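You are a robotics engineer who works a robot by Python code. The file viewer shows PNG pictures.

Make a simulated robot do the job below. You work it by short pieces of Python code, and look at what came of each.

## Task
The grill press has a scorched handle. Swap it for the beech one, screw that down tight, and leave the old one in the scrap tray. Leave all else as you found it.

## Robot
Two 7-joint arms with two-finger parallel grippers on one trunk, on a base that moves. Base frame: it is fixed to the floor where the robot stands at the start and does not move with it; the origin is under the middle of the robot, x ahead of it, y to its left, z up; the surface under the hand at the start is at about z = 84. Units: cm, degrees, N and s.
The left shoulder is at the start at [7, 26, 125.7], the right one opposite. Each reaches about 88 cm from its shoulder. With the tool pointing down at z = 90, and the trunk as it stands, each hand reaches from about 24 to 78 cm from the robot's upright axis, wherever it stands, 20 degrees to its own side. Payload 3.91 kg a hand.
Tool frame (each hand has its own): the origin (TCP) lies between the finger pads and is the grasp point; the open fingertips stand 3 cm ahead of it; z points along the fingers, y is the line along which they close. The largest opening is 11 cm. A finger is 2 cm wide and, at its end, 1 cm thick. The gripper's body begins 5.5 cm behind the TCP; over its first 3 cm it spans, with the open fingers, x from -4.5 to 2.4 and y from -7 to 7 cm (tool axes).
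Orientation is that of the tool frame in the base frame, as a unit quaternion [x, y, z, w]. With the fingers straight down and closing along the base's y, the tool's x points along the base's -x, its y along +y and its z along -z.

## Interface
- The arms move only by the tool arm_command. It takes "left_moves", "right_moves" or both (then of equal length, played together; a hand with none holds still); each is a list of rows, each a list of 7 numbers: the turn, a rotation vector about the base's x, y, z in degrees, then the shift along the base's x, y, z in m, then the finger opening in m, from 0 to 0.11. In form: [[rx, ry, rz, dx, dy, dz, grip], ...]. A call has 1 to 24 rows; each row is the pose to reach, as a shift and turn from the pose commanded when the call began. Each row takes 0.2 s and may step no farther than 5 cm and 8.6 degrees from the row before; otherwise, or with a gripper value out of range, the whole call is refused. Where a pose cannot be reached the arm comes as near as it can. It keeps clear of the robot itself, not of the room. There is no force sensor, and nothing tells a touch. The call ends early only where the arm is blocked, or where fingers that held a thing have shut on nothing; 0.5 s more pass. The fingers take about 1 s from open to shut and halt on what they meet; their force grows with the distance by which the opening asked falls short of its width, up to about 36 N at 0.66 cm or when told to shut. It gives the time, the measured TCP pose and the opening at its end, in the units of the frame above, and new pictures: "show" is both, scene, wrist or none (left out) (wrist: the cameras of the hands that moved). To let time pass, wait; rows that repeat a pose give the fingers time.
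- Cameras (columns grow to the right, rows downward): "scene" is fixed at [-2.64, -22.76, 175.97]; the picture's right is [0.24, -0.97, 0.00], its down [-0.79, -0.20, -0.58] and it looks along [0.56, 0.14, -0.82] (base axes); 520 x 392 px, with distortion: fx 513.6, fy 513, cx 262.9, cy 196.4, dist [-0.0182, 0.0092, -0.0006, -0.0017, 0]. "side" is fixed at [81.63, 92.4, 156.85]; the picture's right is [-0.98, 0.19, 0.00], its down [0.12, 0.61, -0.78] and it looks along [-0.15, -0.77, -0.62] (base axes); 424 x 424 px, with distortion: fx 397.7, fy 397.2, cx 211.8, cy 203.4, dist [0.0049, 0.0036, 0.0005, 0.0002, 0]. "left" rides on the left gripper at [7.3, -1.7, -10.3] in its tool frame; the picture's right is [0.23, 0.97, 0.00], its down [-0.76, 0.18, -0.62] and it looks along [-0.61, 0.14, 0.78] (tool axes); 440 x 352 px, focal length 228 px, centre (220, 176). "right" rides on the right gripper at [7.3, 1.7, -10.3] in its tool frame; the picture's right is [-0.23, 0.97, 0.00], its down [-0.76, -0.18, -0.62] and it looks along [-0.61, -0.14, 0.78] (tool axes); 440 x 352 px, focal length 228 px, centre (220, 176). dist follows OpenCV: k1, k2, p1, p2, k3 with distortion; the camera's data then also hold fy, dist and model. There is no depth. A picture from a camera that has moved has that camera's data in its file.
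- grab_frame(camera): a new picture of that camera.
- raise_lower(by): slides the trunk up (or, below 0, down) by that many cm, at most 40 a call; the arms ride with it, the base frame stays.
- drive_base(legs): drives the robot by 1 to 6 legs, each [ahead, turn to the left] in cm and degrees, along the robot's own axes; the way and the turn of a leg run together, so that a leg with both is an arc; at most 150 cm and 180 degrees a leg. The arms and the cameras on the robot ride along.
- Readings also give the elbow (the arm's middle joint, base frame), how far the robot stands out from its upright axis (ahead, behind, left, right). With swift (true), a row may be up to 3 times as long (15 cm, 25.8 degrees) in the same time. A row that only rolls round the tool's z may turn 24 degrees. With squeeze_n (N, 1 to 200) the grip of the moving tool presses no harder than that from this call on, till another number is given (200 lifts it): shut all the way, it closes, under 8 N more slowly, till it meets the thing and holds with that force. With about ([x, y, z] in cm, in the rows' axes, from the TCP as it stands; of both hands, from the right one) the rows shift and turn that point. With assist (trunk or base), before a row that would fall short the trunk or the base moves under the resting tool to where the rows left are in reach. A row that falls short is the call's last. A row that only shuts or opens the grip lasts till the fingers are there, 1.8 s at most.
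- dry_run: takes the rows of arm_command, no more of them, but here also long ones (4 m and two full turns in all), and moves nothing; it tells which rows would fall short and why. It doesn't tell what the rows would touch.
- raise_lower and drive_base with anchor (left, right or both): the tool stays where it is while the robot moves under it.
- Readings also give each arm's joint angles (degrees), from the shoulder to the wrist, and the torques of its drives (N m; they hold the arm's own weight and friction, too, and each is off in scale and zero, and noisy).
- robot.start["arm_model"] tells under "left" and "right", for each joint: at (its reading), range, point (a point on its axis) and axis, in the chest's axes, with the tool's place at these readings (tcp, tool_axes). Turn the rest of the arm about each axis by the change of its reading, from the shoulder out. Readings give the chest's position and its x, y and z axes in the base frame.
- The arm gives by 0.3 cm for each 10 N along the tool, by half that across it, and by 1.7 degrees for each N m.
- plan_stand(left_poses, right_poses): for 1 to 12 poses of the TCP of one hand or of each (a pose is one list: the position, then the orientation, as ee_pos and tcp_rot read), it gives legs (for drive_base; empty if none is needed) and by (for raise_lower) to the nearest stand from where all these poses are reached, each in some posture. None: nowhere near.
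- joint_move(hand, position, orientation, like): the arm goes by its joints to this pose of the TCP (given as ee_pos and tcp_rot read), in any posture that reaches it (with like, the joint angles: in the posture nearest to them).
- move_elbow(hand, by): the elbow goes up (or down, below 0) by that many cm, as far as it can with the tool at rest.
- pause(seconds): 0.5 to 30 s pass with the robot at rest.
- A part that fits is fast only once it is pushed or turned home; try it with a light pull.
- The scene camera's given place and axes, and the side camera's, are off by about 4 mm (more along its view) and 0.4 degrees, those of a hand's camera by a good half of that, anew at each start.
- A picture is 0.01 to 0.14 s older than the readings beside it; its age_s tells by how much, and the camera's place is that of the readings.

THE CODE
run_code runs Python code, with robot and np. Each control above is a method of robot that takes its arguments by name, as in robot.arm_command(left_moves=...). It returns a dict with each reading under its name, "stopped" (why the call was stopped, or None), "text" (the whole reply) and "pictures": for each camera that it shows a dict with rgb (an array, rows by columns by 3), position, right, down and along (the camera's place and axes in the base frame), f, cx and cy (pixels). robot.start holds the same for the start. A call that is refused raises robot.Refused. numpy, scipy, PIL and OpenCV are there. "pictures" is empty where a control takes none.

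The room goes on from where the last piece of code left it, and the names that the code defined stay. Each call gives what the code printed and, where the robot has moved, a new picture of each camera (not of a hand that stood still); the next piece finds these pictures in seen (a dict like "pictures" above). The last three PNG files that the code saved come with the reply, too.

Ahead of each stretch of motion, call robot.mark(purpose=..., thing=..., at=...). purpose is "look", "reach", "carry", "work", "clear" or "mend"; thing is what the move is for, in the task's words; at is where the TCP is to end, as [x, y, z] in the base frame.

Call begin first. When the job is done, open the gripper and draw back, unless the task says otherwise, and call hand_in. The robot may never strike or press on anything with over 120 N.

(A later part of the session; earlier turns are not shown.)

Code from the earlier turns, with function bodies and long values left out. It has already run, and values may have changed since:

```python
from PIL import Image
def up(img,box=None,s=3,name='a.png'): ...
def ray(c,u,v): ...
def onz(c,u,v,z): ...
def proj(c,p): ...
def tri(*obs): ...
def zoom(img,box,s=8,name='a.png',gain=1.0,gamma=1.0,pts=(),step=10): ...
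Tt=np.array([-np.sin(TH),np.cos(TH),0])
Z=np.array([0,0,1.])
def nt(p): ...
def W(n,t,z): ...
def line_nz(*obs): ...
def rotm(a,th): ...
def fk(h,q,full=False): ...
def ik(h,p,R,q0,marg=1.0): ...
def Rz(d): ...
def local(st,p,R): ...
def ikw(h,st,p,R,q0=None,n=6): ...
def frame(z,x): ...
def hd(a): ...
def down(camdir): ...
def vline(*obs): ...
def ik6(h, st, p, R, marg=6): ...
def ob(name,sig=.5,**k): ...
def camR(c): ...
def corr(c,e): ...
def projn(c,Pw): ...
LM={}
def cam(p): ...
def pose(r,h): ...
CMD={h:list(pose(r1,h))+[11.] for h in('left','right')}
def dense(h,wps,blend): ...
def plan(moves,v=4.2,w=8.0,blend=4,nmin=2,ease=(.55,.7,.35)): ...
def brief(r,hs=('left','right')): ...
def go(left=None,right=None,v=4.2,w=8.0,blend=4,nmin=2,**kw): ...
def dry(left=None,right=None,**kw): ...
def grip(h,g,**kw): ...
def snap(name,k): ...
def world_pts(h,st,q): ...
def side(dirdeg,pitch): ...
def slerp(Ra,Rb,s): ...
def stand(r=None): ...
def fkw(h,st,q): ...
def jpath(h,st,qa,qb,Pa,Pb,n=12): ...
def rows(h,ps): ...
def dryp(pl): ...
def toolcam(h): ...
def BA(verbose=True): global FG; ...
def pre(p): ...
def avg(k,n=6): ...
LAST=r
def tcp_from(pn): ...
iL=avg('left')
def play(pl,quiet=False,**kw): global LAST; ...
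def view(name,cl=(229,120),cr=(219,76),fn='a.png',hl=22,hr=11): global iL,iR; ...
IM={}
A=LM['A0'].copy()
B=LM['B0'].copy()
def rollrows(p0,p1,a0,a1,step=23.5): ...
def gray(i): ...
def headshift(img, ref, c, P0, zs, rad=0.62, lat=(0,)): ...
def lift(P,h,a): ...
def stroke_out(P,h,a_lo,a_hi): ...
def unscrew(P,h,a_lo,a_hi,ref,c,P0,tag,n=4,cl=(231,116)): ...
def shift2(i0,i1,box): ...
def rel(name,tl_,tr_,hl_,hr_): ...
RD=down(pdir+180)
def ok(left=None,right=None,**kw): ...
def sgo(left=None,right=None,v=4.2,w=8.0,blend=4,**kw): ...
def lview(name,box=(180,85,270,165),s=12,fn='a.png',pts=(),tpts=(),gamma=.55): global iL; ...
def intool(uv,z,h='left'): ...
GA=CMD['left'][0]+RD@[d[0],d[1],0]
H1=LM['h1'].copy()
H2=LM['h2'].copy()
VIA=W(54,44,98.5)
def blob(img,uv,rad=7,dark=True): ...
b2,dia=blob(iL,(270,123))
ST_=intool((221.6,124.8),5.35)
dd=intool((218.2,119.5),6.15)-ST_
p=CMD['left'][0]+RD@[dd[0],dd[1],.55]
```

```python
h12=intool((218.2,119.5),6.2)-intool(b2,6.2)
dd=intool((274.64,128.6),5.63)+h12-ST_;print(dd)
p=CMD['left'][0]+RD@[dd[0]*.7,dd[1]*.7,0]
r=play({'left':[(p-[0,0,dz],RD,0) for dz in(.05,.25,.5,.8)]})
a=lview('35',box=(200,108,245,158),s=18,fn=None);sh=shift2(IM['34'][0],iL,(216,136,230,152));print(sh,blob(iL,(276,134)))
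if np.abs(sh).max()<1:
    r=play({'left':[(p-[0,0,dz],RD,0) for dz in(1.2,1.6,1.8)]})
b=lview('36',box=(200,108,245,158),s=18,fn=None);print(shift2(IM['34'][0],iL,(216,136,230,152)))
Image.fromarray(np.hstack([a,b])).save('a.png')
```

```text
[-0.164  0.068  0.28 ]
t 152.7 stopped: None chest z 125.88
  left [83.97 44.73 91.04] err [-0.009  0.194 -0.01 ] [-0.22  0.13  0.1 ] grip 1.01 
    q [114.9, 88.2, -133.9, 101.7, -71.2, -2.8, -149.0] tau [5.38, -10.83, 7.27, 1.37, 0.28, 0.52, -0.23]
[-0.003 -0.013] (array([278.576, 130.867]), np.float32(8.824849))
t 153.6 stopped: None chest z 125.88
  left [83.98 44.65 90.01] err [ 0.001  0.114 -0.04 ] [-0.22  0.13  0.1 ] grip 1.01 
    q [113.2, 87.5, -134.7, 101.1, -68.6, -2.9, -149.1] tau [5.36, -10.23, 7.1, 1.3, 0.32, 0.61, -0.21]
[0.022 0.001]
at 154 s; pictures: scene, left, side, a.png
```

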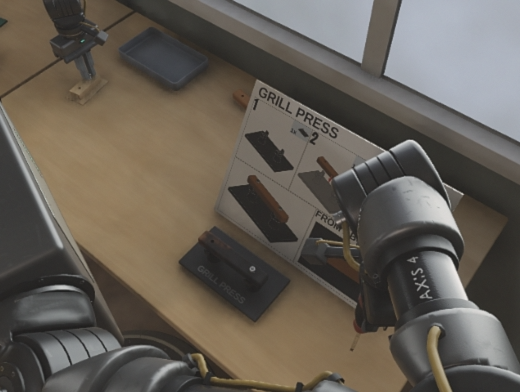

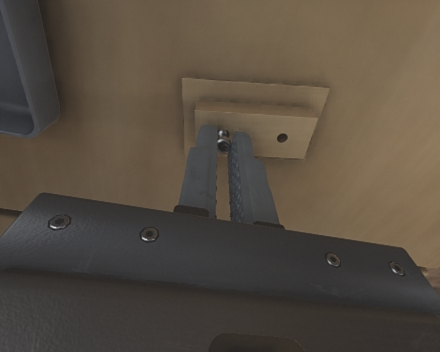

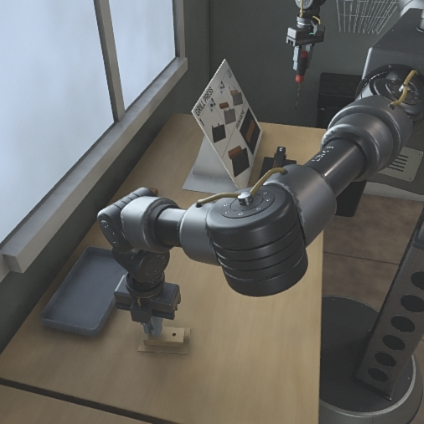

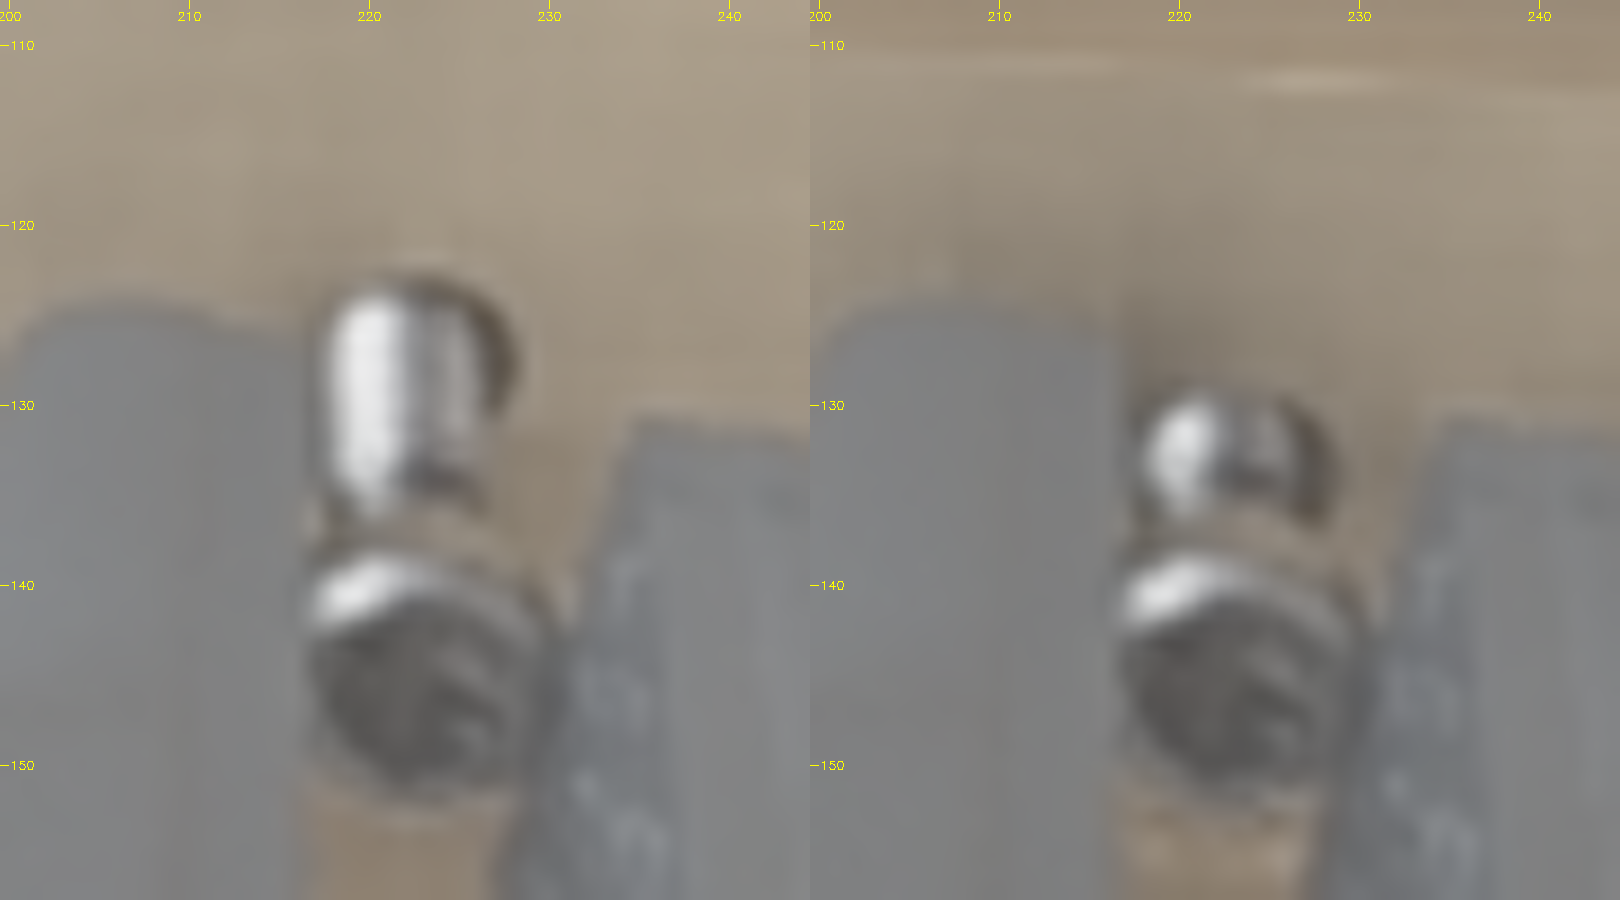

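```python
P1_=CMD['left'][0]+RD@[0,.05,.35]
r=play({'left':[(P1_,RD,0)]})
a=lview('37',box=(195,115,250,165),s=15,fn=None);print(shift2(IM['34'][0],iL,(216,136,230,152)))
robot.mark(purpose='clear',thing='screw',at=list(map(float,P1_+[0,0,4])))
grip('left',2.4,quiet=True)
b=lview('38',box=(195,115,250,165),s=15,fn=None)
Image.fromarray(np.hstack([a,b])).save('b.png')
GB=np.r_[B[:2]+(GA-A)[:2],94.5]
robot.mark(purpose='reach',thing='screw',at=list(map(float,GB)))
r=sgo(left=[(P1_+[0,0,6],None,2.6),(VIA,None,2.8),(W(41,17,98),None,3),(GB+[0,0,1.6],None,3)],blend=7)
lview('40',pts=[B+.46*Z]);
```

```text
t 154.1 stopped: None chest z 125.88
  left [83.95 44.76 89.74] err [0.016 0.202 0.04 ] [-0.22  0.13  0.1 ] grip 1.01 
    q [112.8, 87.5, -134.9, 101.1, -68.0, -3.0, -149.1] tau [4.97, -9.24, 6.86, 1.57, 0.39, 0.5, -0.22]
[ 0.014 -0.013]
20 rows: every row is in reach
t 160.0 stopped: None chest z 125.87
  left [ 38.62 -10.09  96.3 ] err [0.004 0.372 0.2  ] [0.  0.  0.2] grip 2.99 
    q [100.1, -17.5, -107.8, 97.1, -68.2, 7.0, -47.1] tau [12.66, 2.51, 7.03, 0.55, 0.28, 0.43, -0.24]
at 160 s; pictures: scene, left, side, b.png, a.png
```

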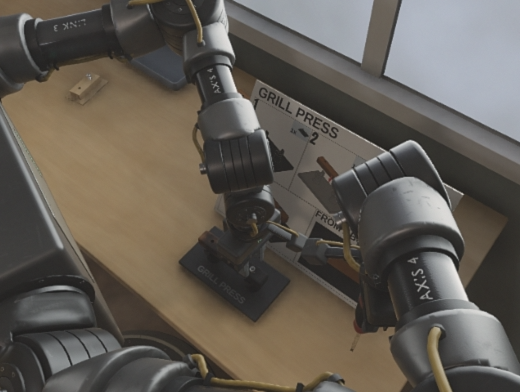

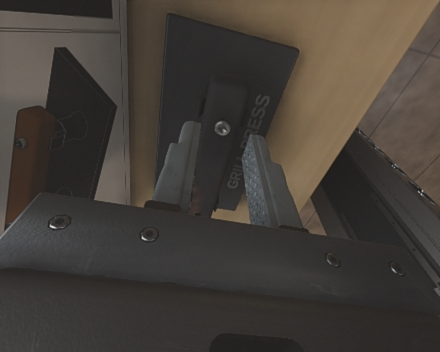

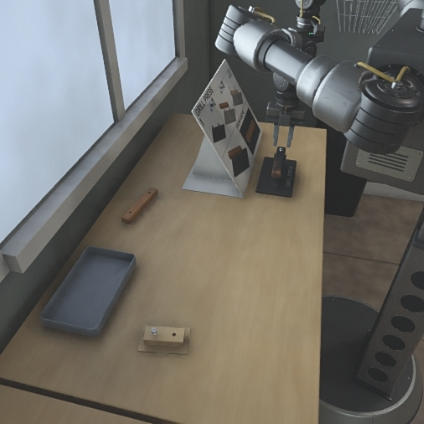

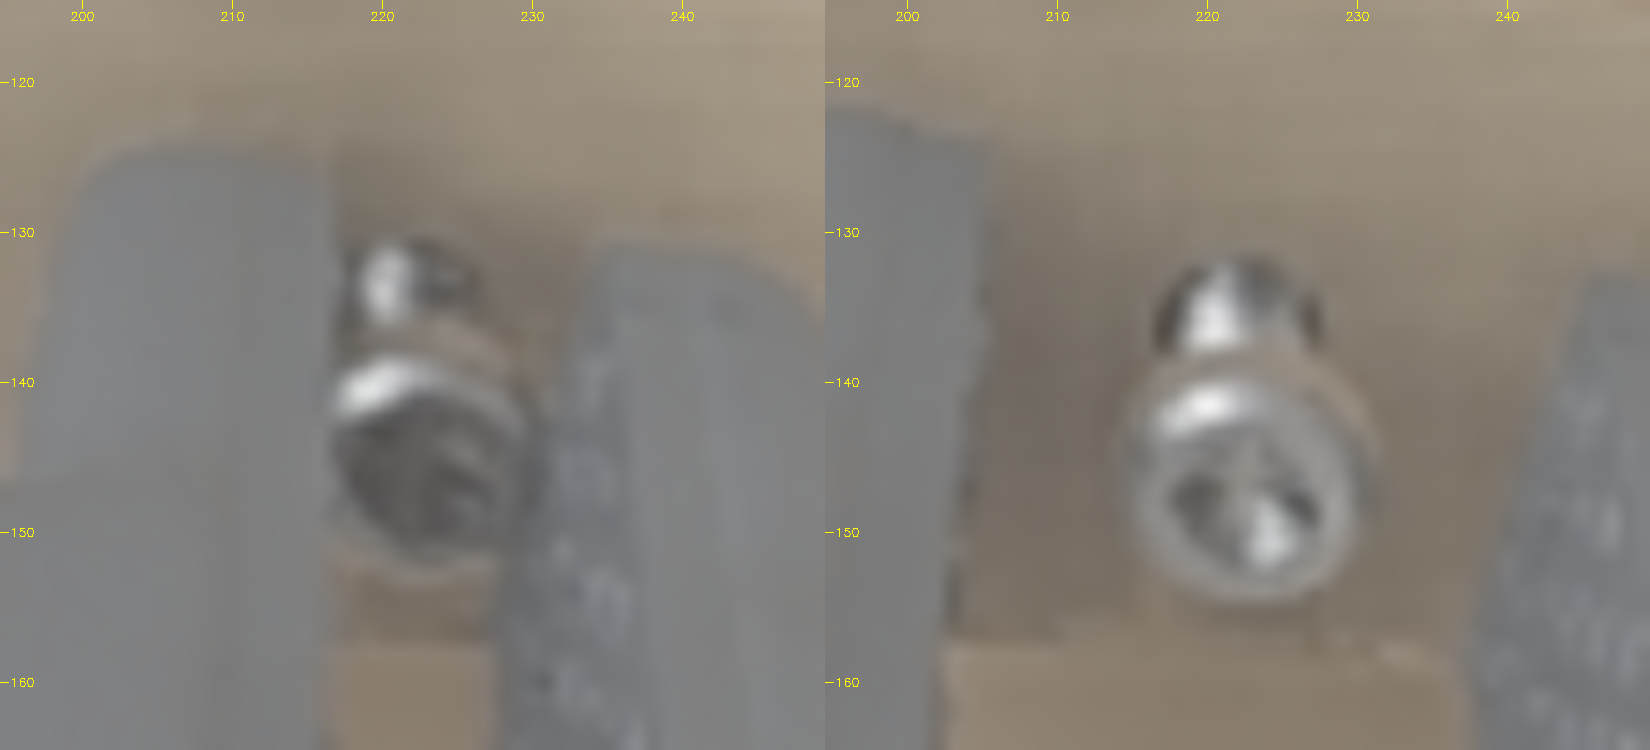

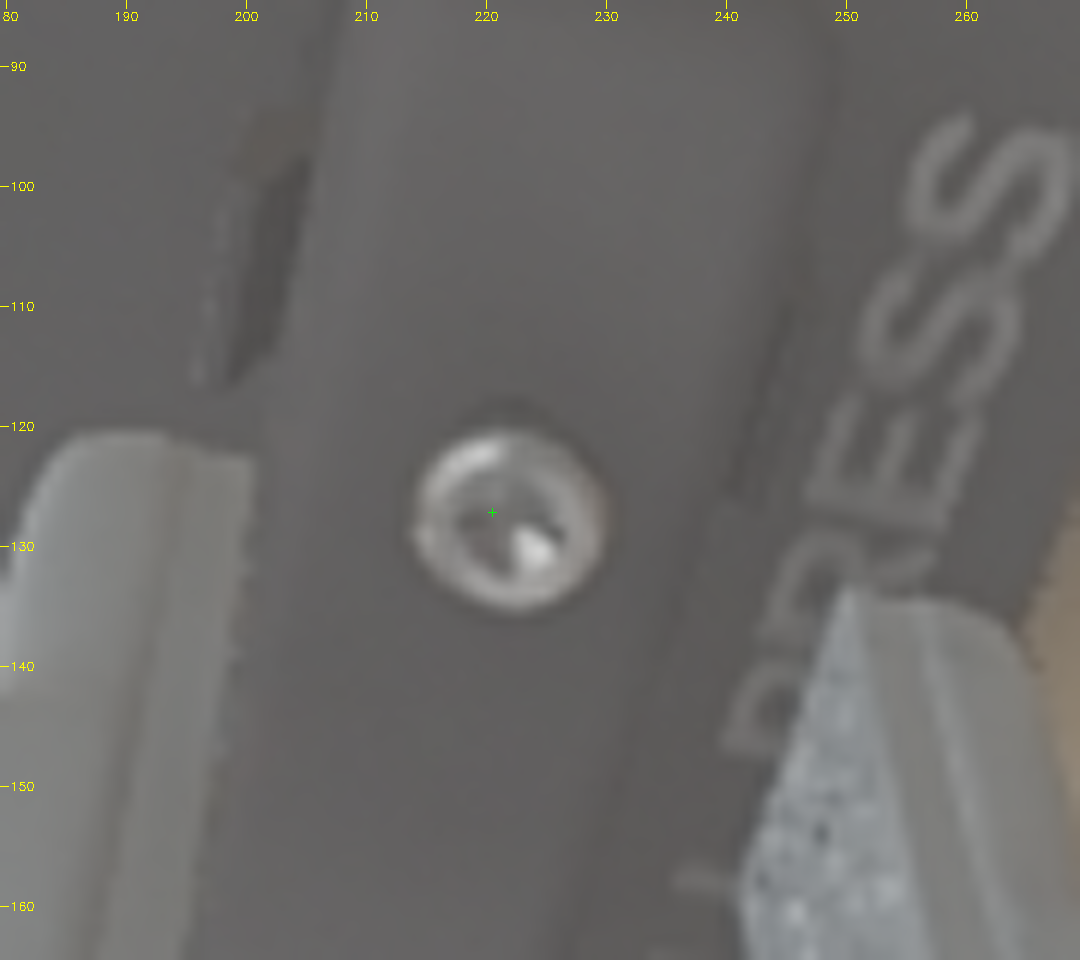

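```python
d=intool((222.1,127.8),4.28);print(d)
GB=CMD['left'][0]+RD@[d[0]*.8,d[1]*.8,0];GB[2]=94.35
r=go(left=[(GB,RD,2.2)],v=1.2)
r=grip('left',0,squeeze_n=15)
a=lview('41',box=(195,110,255,170),fn=None)
robot.mark(purpose='carry',thing='screw',at=[float(H2[0]),float(H2[1]),89.8])
if .8<r['left_grip_width']<1.4:
    r=play({'left':[(GB+[0,0,dz],RD,0) for dz in(.2,.6,1.2,2,2.8,3.4,3.6)]})
b=lview('42',box=(195,100,255,160),fn=None)
Image.fromarray(np.hstack([a,b])).save('a.png')
```

```text
[ 0.331 -0.075  4.28 ]
t 161.0 stopped: None chest z 125.87
  left [ 38.58 -10.49  94.15] err [ 0.022  0.237 -0.2  ] [-0.29 -0.18  0.2 ] grip 2.19 
    q [98.0, -18.4, -109.8, 95.2, -67.2, 5.2, -48.2] tau [13.42, 1.82, 7.23, 0.2, 0.19, 0.48, -0.26]
t 162.0 stopped: None chest z 125.87
  left [ 38.57 -10.49  94.14] err [ 0.012  0.237 -0.21 ] [-0.25 -0.03  0.04] grip 1.01 
    q [97.9, -18.3, -109.7, 95.1, -67.2, 5.3, -48.3] tau [13.41, 1.36, 7.19, 0.23, 0.03, 0.37, -0.21]
t 163.9 stopped: None chest z 125.87
  left [ 38.65 -10.4   97.87] err [ 0.092  0.327 -0.08 ] [-0.25 -0.03  0.04] grip 1.0 
    q [101.9, -17.3, -106.0, 97.1, -69.2, 8.6, -47.2] tau [13.48, 3.02, 7.38, 0.04, 0.14, 0.6, -0.24]
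at 164 s; pictures: scene, left, side, a.png
```

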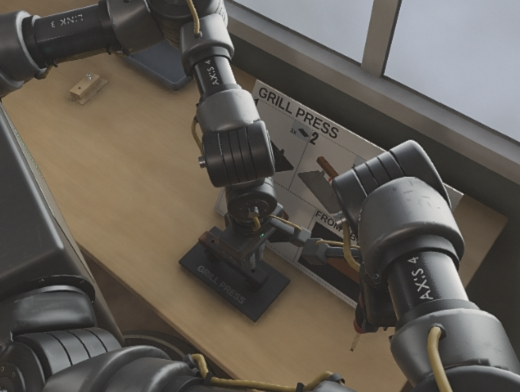

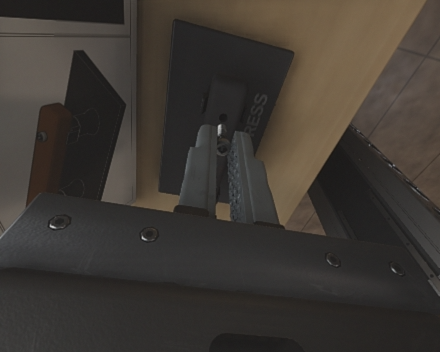

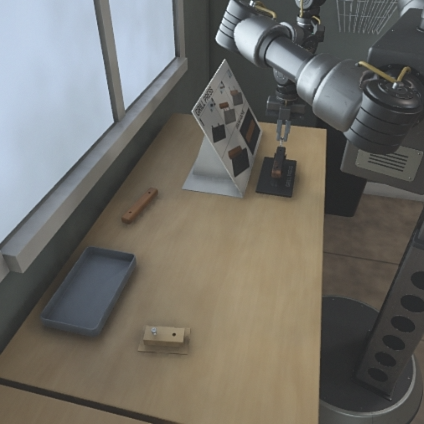

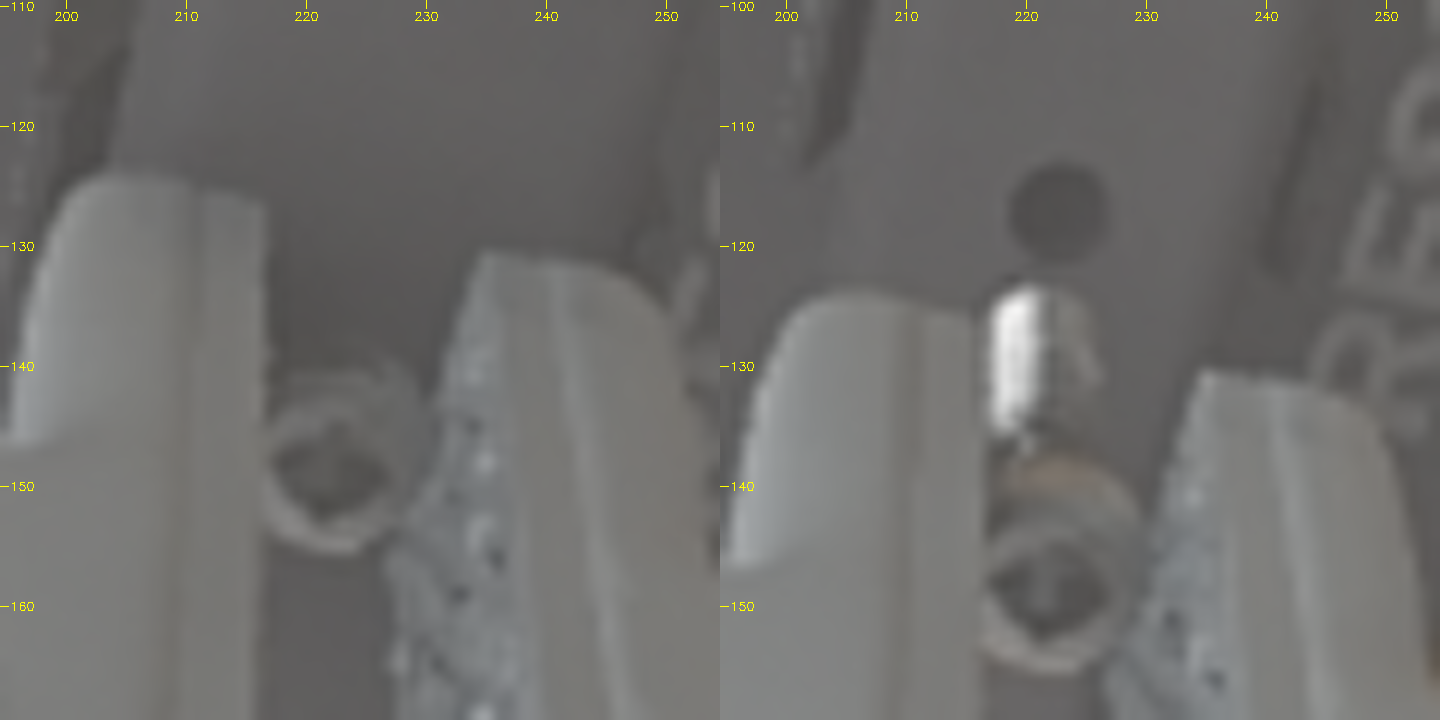

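```python
p=np.r_[(P1_+H2-H1)[:2],92.2]
r=sgo(left=[(W(41,17,98.5),None),(VIA,None),(np.r_[p[:2]-2*Tt[:2],95.5],None),(p,None)],blend=8)
lview('43',box=(190,100,260,160),s=14,pts=[H2]);
```

```text
19 rows: every row is in reach
t 168.8 stopped: None chest z 125.88
  left [80.19 45.62 92.03] err [ 0.086 -0.024 -0.17 ] [-0.25 -0.03  0.2 ] grip 1.0 
    q [105.7, 94.2, -120.3, 111.0, -76.6, -6.2, -145.2] tau [3.76, -7.24, 7.29, 2.17, 0.26, 0.46, -0.15]
at 169 s; pictures: scene, left, side, a.png
```

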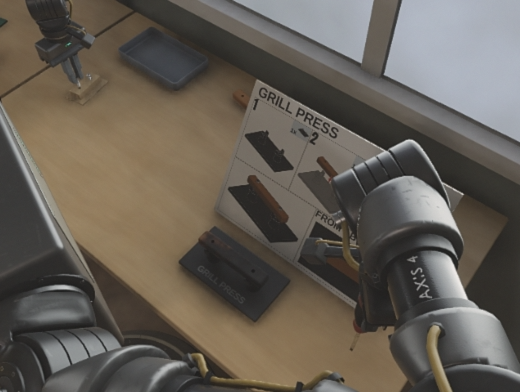

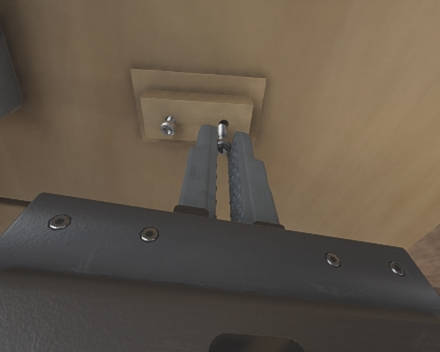

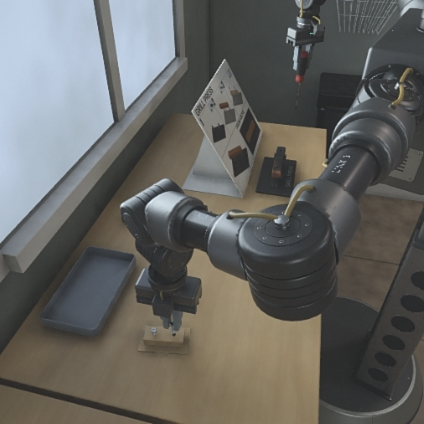

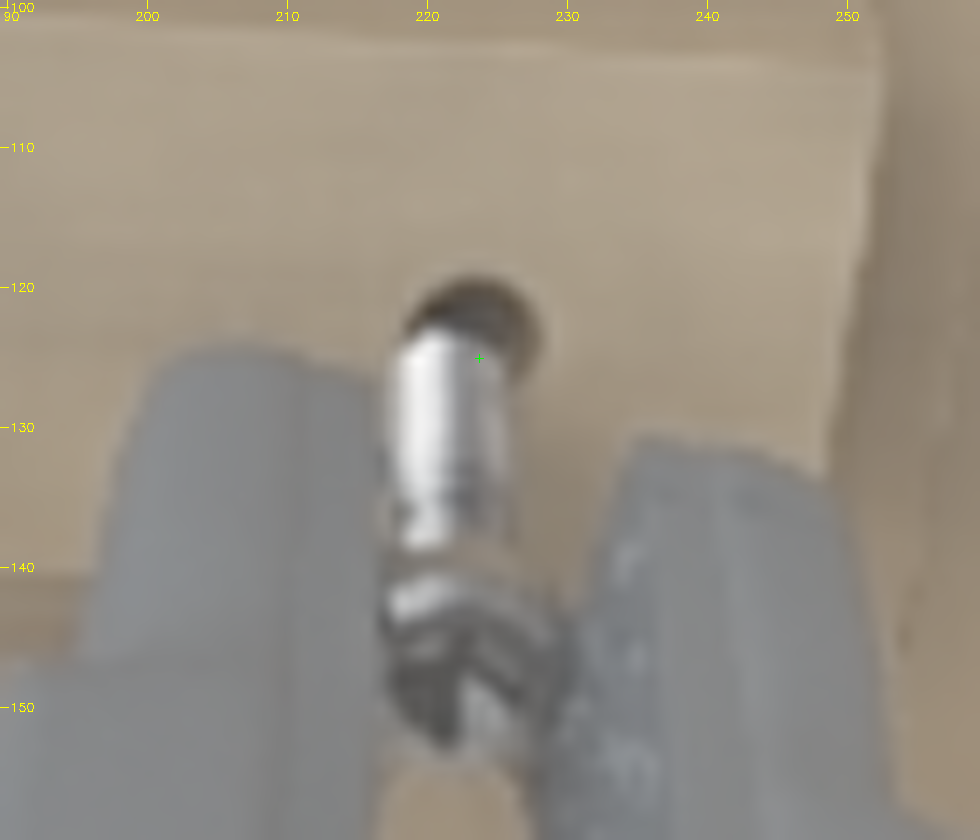

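```python
ST_=intool((221.6,126.9),5.15);dd=intool((223.4,123.4),5.8)-ST_;print(ST_,dd)
p=CMD['left'][0]+RD@[dd[0]*.8,dd[1]*.8,0]
r=play({'left':[(p-[0,0,dz],RD,0) for dz in(.2,.5,.8,1.1)]})
a=lview('44',box=(200,108,245,158),s=18,fn=None);sh=shift2(IM['43'][0],iL,(216,136,230,154));print(sh)
if np.abs(sh).max()<.6 and LAST['left_ee_pos'][2]-CMD['left'][0][2]<.15:
    r=play({'left':[(p-[0,0,dz],RD,0) for dz in(1.6,2.1,2.4)]})
b=lview('45',box=(200,108,245,158),s=18,fn=None);print(shift2(IM['43'][0],iL,(216,136,230,154)))
Image.fromarray(np.hstack([a,b])).save('a.png')
```

```text
[-0.031 -0.019  5.15 ] [-0.004  0.144  0.65 ]
t 169.9 stopped: None chest z 125.88
  left [79.99 45.64 91.04] err [-0.011 -0.056 -0.06 ] [-0.06  0.1   0.2 ] grip 1.0 
    q [104.4, 94.0, -121.5, 110.8, -74.3, -6.8, -145.5] tau [3.91, -6.45, 7.32, 1.91, 0.25, 0.49, -0.24]
[-0.003  0.02 ]
t 170.7 stopped: None chest z 125.88
  left [79.91 45.82 89.79] err [-0.091  0.124 -0.01 ] [-0.06  0.1   0.1 ] grip 1.0 
    q [102.6, 93.4, -123.0, 109.9, -70.8, -7.5, -146.1] tau [4.16, -5.0, 7.16, 2.13, 0.03, 0.57, -0.25]
[-0.001  0.051]
at 171 s; pictures: scene, left, side, a.png
```

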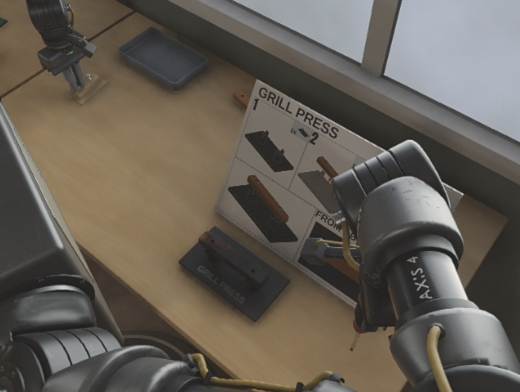

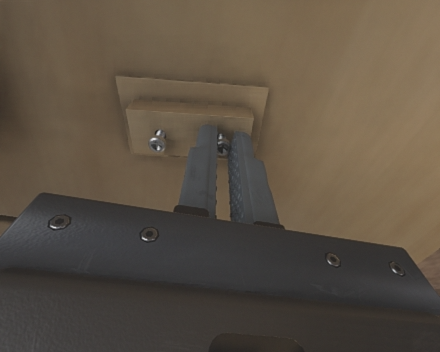

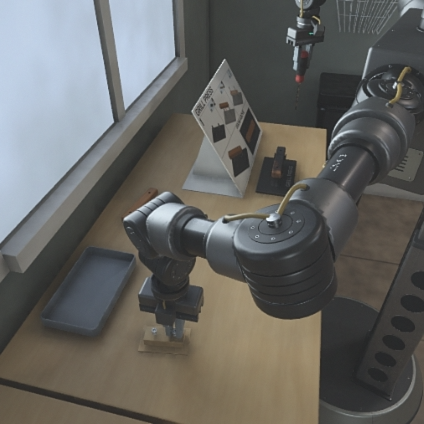

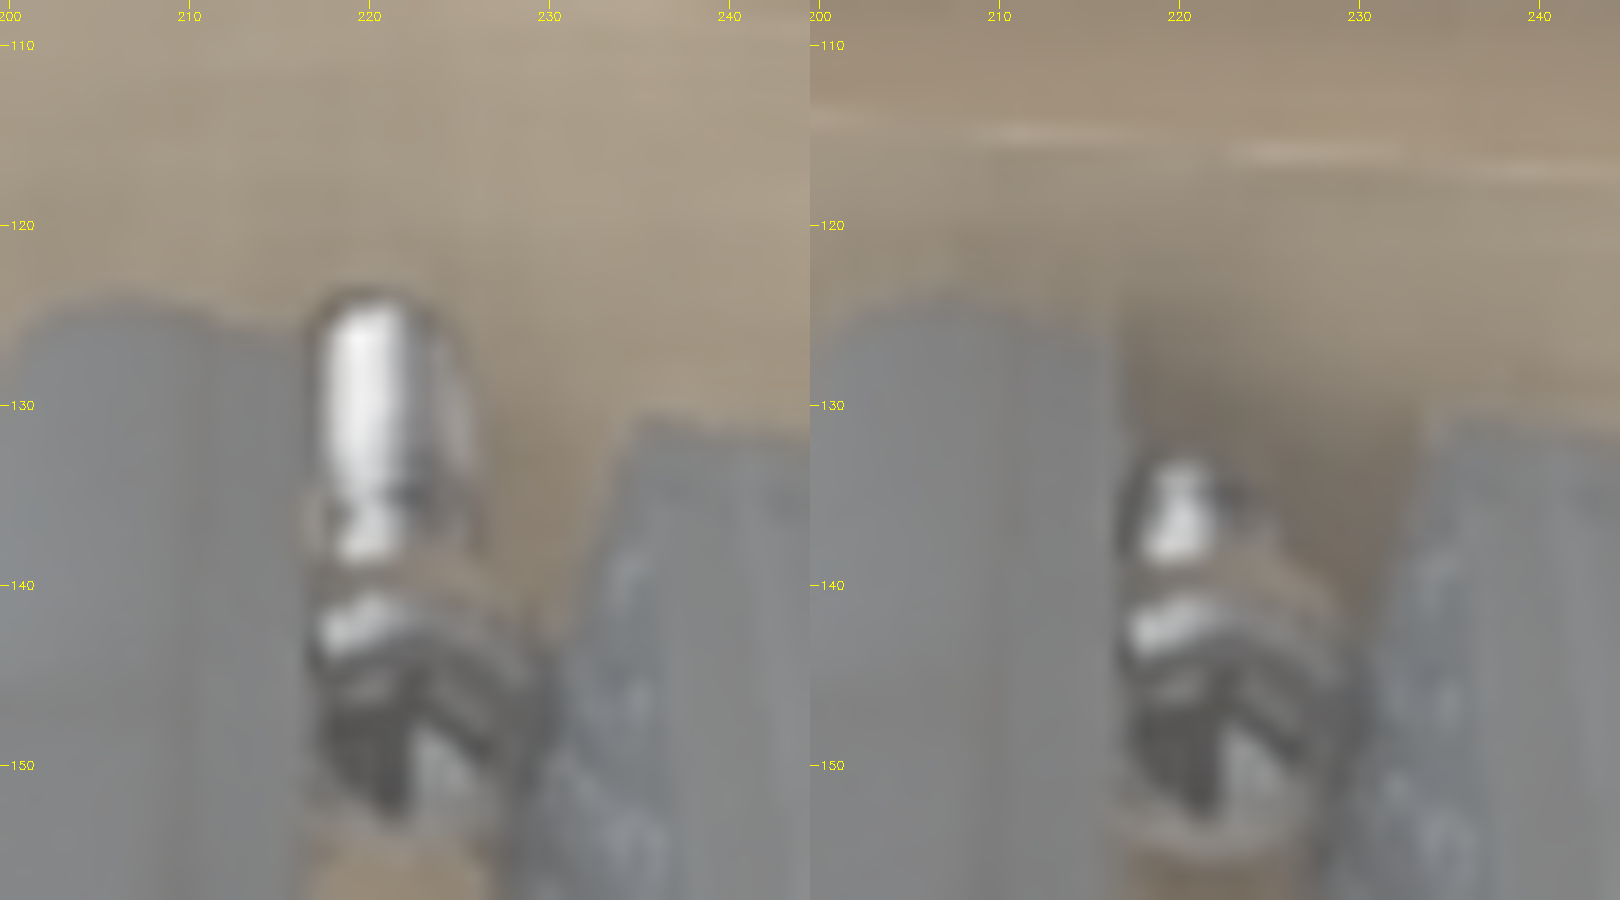

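```python
P2_=CMD['left'][0].copy()
robot.mark(purpose='clear',thing='screw',at=list(map(float,P2_+[0,0,4])))
grip('left',2.4,quiet=True)
lview('46',box=(140,115,250,165),s=12,fn='b.png')
GH=np.r_[((A+B)/2)[:2]-[0,.15],92.5]
robot.mark(purpose='reach',thing='scorched handle',at=list(map(float,GH)))
r=sgo(left=[(P2_+[0,0,6],None,2.8),(VIA,None,4),(W(41,20,98),None,5),(GH+[0,0,5],None,5),(GH,None,4.5)],blend=6)
lview('47',box=(150,30,300,215),s=6);
```

```text
20 rows: left hand would fall short: row 11, 12, 13, 14, 15, 16, 17, 18, 19, 20 (row 11: joint 1, 2 at its end (1 is at the shoulder); short by 1.7 cm and 0.0 degrees; another posture of the arm reaches the last pose; with assist the robot looks for a place from which the rows are in reach)
Traceback (most recent call last):
  File "code55", line 8, in <module>
    r=sgo(left=[(P2_+[0,0,6],None,2.8),(VIA,None,4),(W(41,20,98),None,5),(GH+[0,0,5],None,5),(GH,None,4.5)],blend=6)
  File "code45", line 7, in sgo
    if not ok(left,right,v=v,w=w,blend=blend): raise RuntimeError('not in reach; nothing moved')
                                               ^^^^^^^^^^^^^^^^^^^^^^^^^^^^^^^^^^^^^^^^^^^^^^^^^
RuntimeError: not in reach; nothing moved
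at 171 s; pictures: scene, left, side, b.png
```

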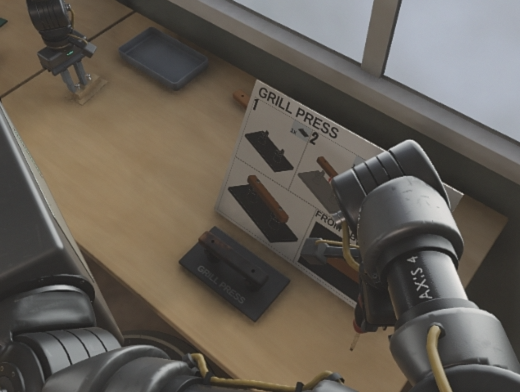

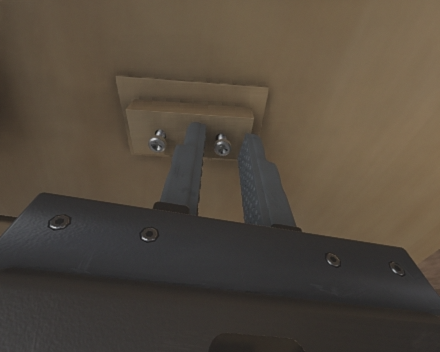

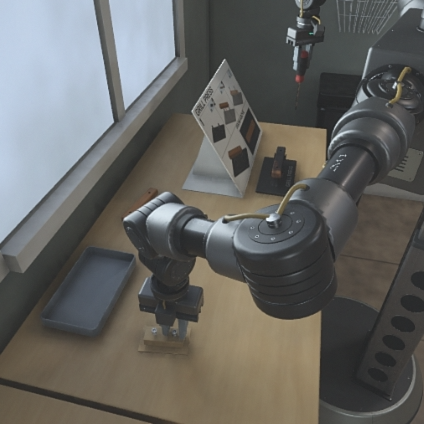

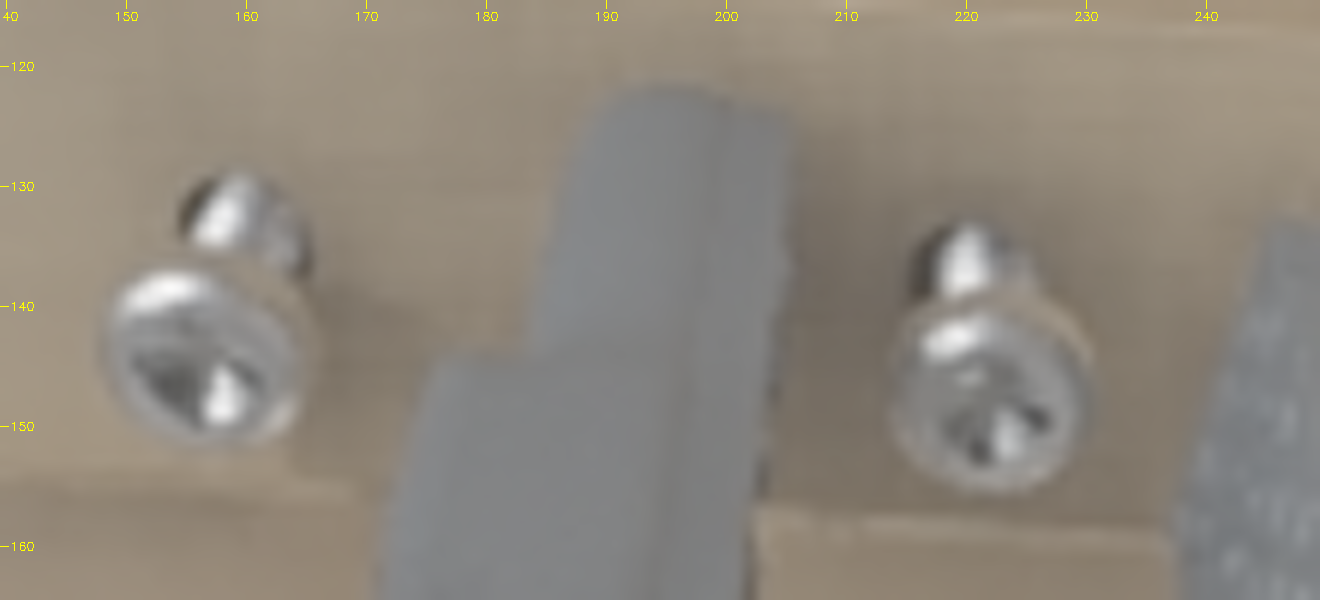

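```python
cands=[]
for via in(W(54,44,98.5),W(57,46,99),W(52,44,98),W(56,40,99)):
    for bl in(6,8):
        wp=[(P2_+[0,0,6],None,2.8),(via,None,4),(W(41,18,98),None,5),(GH+[0,0,5],None,5),(GH,None,4.5)]
        print(nt(via),bl,end=' ')
        if ok(left=wp,blend=bl): cands.append((wp,bl))
```

```text
[54.  44.  98.5] 6 20 rows: left hand would fall short: row 11, 12, 13, 14, 15, 16, 17, 18, 19, 20 (row 11: joint 1, 2 at its end (1 is at the shoulder); short by 1.7 cm and 0.0 degrees; another posture of the arm reaches the last pose; with assist the robot looks for a place from which the rows are in reach)
[54.  44.  98.5] 8 20 rows: left hand would fall short: row 11, 12, 13, 14, 15, 16, 17, 18, 19, 20 (row 11: joint 1, 2 at its end (1 is at the shoulder); short by 1.8 cm and 0.0 degrees; another posture of the arm reaches the last pose; with assist the robot looks for a place from which the rows are in reach)
[57. 46. 99.] 6 20 rows: left hand would fall short: row 4, 11, 12, 13, 14, 15, 16, 17, 18, 19, 20 (row 4: joint 5 at its end (1 is at the shoulder); short by 4.3 cm and 1.0 degrees; another posture of the arm reaches the last pose; with assist the robot looks for a place from which the rows are in reach)
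[57. 46. 99.] 8 20 rows: left hand would fall short: row 11, 12, 13, 14, 15, 16, 17, 18, 19, 20 (row 11: joint 1, 2 at its end (1 is at the shoulder); short by 1.2 cm and 0.0 degrees; another posture of the arm reaches the last pose; with assist the robot looks for a place from which the rows are in reach)
[52. 44. 98.] 6 20 rows: left hand would fall short: row 11, 12, 13, 14, 15, 16, 17, 18, 19, 20 (row 11: joint 1, 2 at its end (1 is at the shoulder); short by 2.1 cm and 0.0 degrees; another posture of the arm reaches the last pose; with assist the robot looks for a place from which the rows are in reach)
[52. 44. 98.] 8 20 rows: left hand would fall short: row 11, 12, 13, 14, 15, 16, 17, 18, 19, 20 (row 11: joint 1, 2 at its end (1 is at the shoulder); short by 2.2 cm and 0.0 degrees; another posture of the arm reaches the last pose; with assist the robot looks for a place from which the rows are in reach)
[56. 40. 99.] 6 20 rows: every row is in reach
[56. 40. 99.] 8 20 rows: every row is in reach
at 171 s; pictures: scene, side
```

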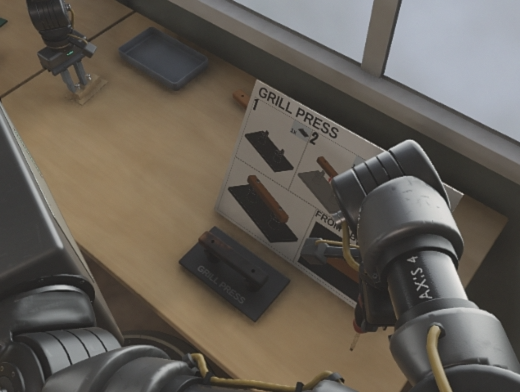

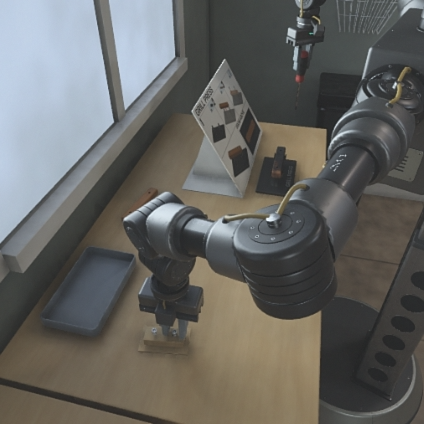

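```python
VIA=W(56,40,99);wp,bl=cands[-1]
r=go(left=wp,blend=bl)
lview('47',box=(150,30,300,215),s=6);
```

```text
t 176.4 stopped: None chest z 126.08
  left [40.56 -6.09 92.63] err [-0.087  0.087  0.13 ] [-0.25 -0.03  0.04] grip 4.48 
    q [95.2, -12.6, -110.6, 105.3, -67.6, -0.9, -44.9] tau [12.82, 0.69, 6.94, 0.99, 0.32, 0.43, -0.24]
at 176 s; pictures: scene, left, side, a.png
```

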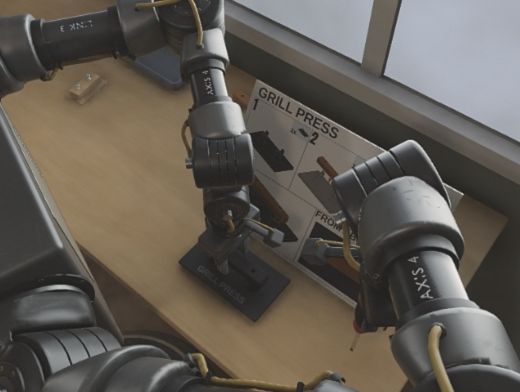

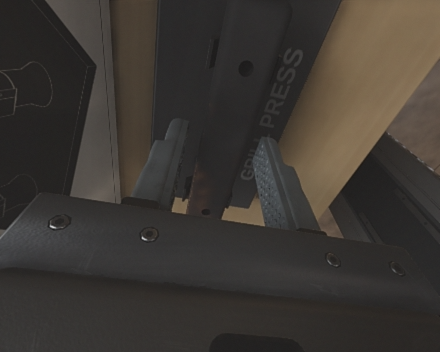

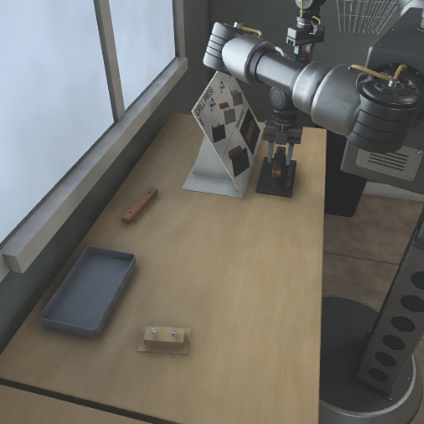

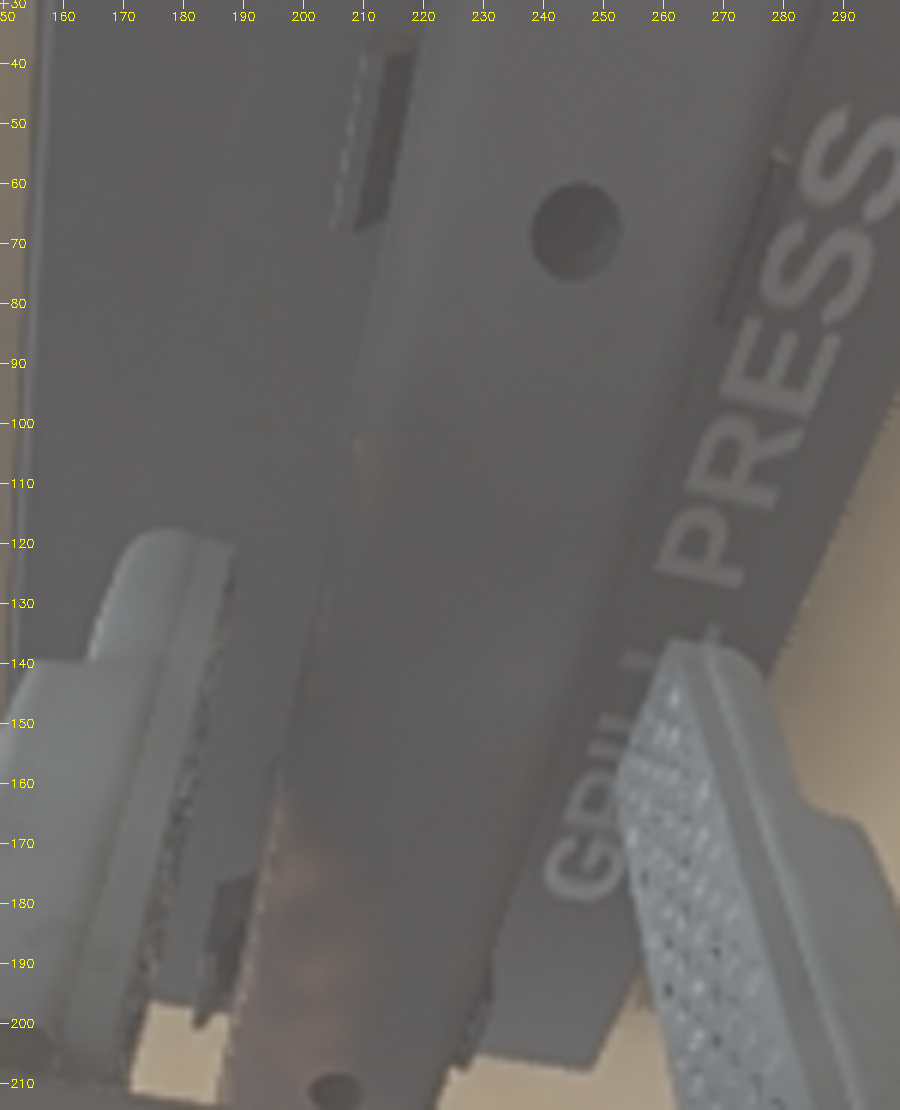

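```python
for z in(1.3,1.45,1.6):
    a,b=intool((245.5,68),z),intool((205.4,211.3),z);print(z,a,b,np.linalg.norm(a-b))
cD=cam('D');tc=np.array([onz(cD,*uv,86.9) for uv in[(87,245),(136,253.5),(96,330),(38,317)]]);TC_=tc.mean(0);print(tc,TC_)
r=grip('left',0,squeeze_n=25)
lview('48',box=(150,30,300,215),s=5,fn='b.png')
robot.mark(purpose='carry',thing='scorched handle',at=[float(TC_[0]),float(TC_[1]),87.8])
wp=[(GH+[0,0,5],None),(W(42,19,98),None),(VIA,None),(np.r_[TC_[:2],95.5],None),(np.r_[TC_[:2],88.6],None)]
if 2<r['left_grip_width']<3.2: r=sgo(left=wp,blend=8)
lview('49',box=(100,0,350,215),s=5);
```

```text
1.3 [ 4.963 -0.097  1.3  ] [-4.948 -0.085  1.3  ] 9.910671565750182
1.45 [ 4.932 -0.074  1.45 ] [-5.11  -0.061  1.45 ] 10.042124757555133
1.6 [ 4.901 -0.051  1.6  ] [-5.273 -0.038  1.6  ] 10.173577949360086
[[ 97.912  16.658  86.9  ]
 [ 86.124  22.061  86.9  ]
 [ 95.121  41.987  86.9  ]
 [106.951  36.408  86.9  ]] [96.527 29.279 86.9  ]
t 177.6 stopped: None chest z 126.07
  left [40.54 -6.14 92.63] err [-0.107  0.037  0.13 ] [-0.1  -0.06  0.04] grip 2.74 
    q [95.2, -12.7, -110.6, 105.2, -67.7, -0.8, -45.0] tau [13.7, 0.94, 7.48, 1.08, 0.1, 0.61, -0.17]
20 rows: every row is in reach
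t 182.1 stopped: None chest z 125.88
  left [96.59 29.32 88.72] err [0.063 0.041 0.12 ] [-0.1  -0.06  0.04] grip 2.74 
    q [93.4, 54.8, -125.4, 64.8, -60.5, 15.1, -148.4] tau [14.24, -1.32, 5.83, -0.44, 0.26, 0.41, -0.13]
at 182 s; pictures: scene, left, side, b.png, a.png
```

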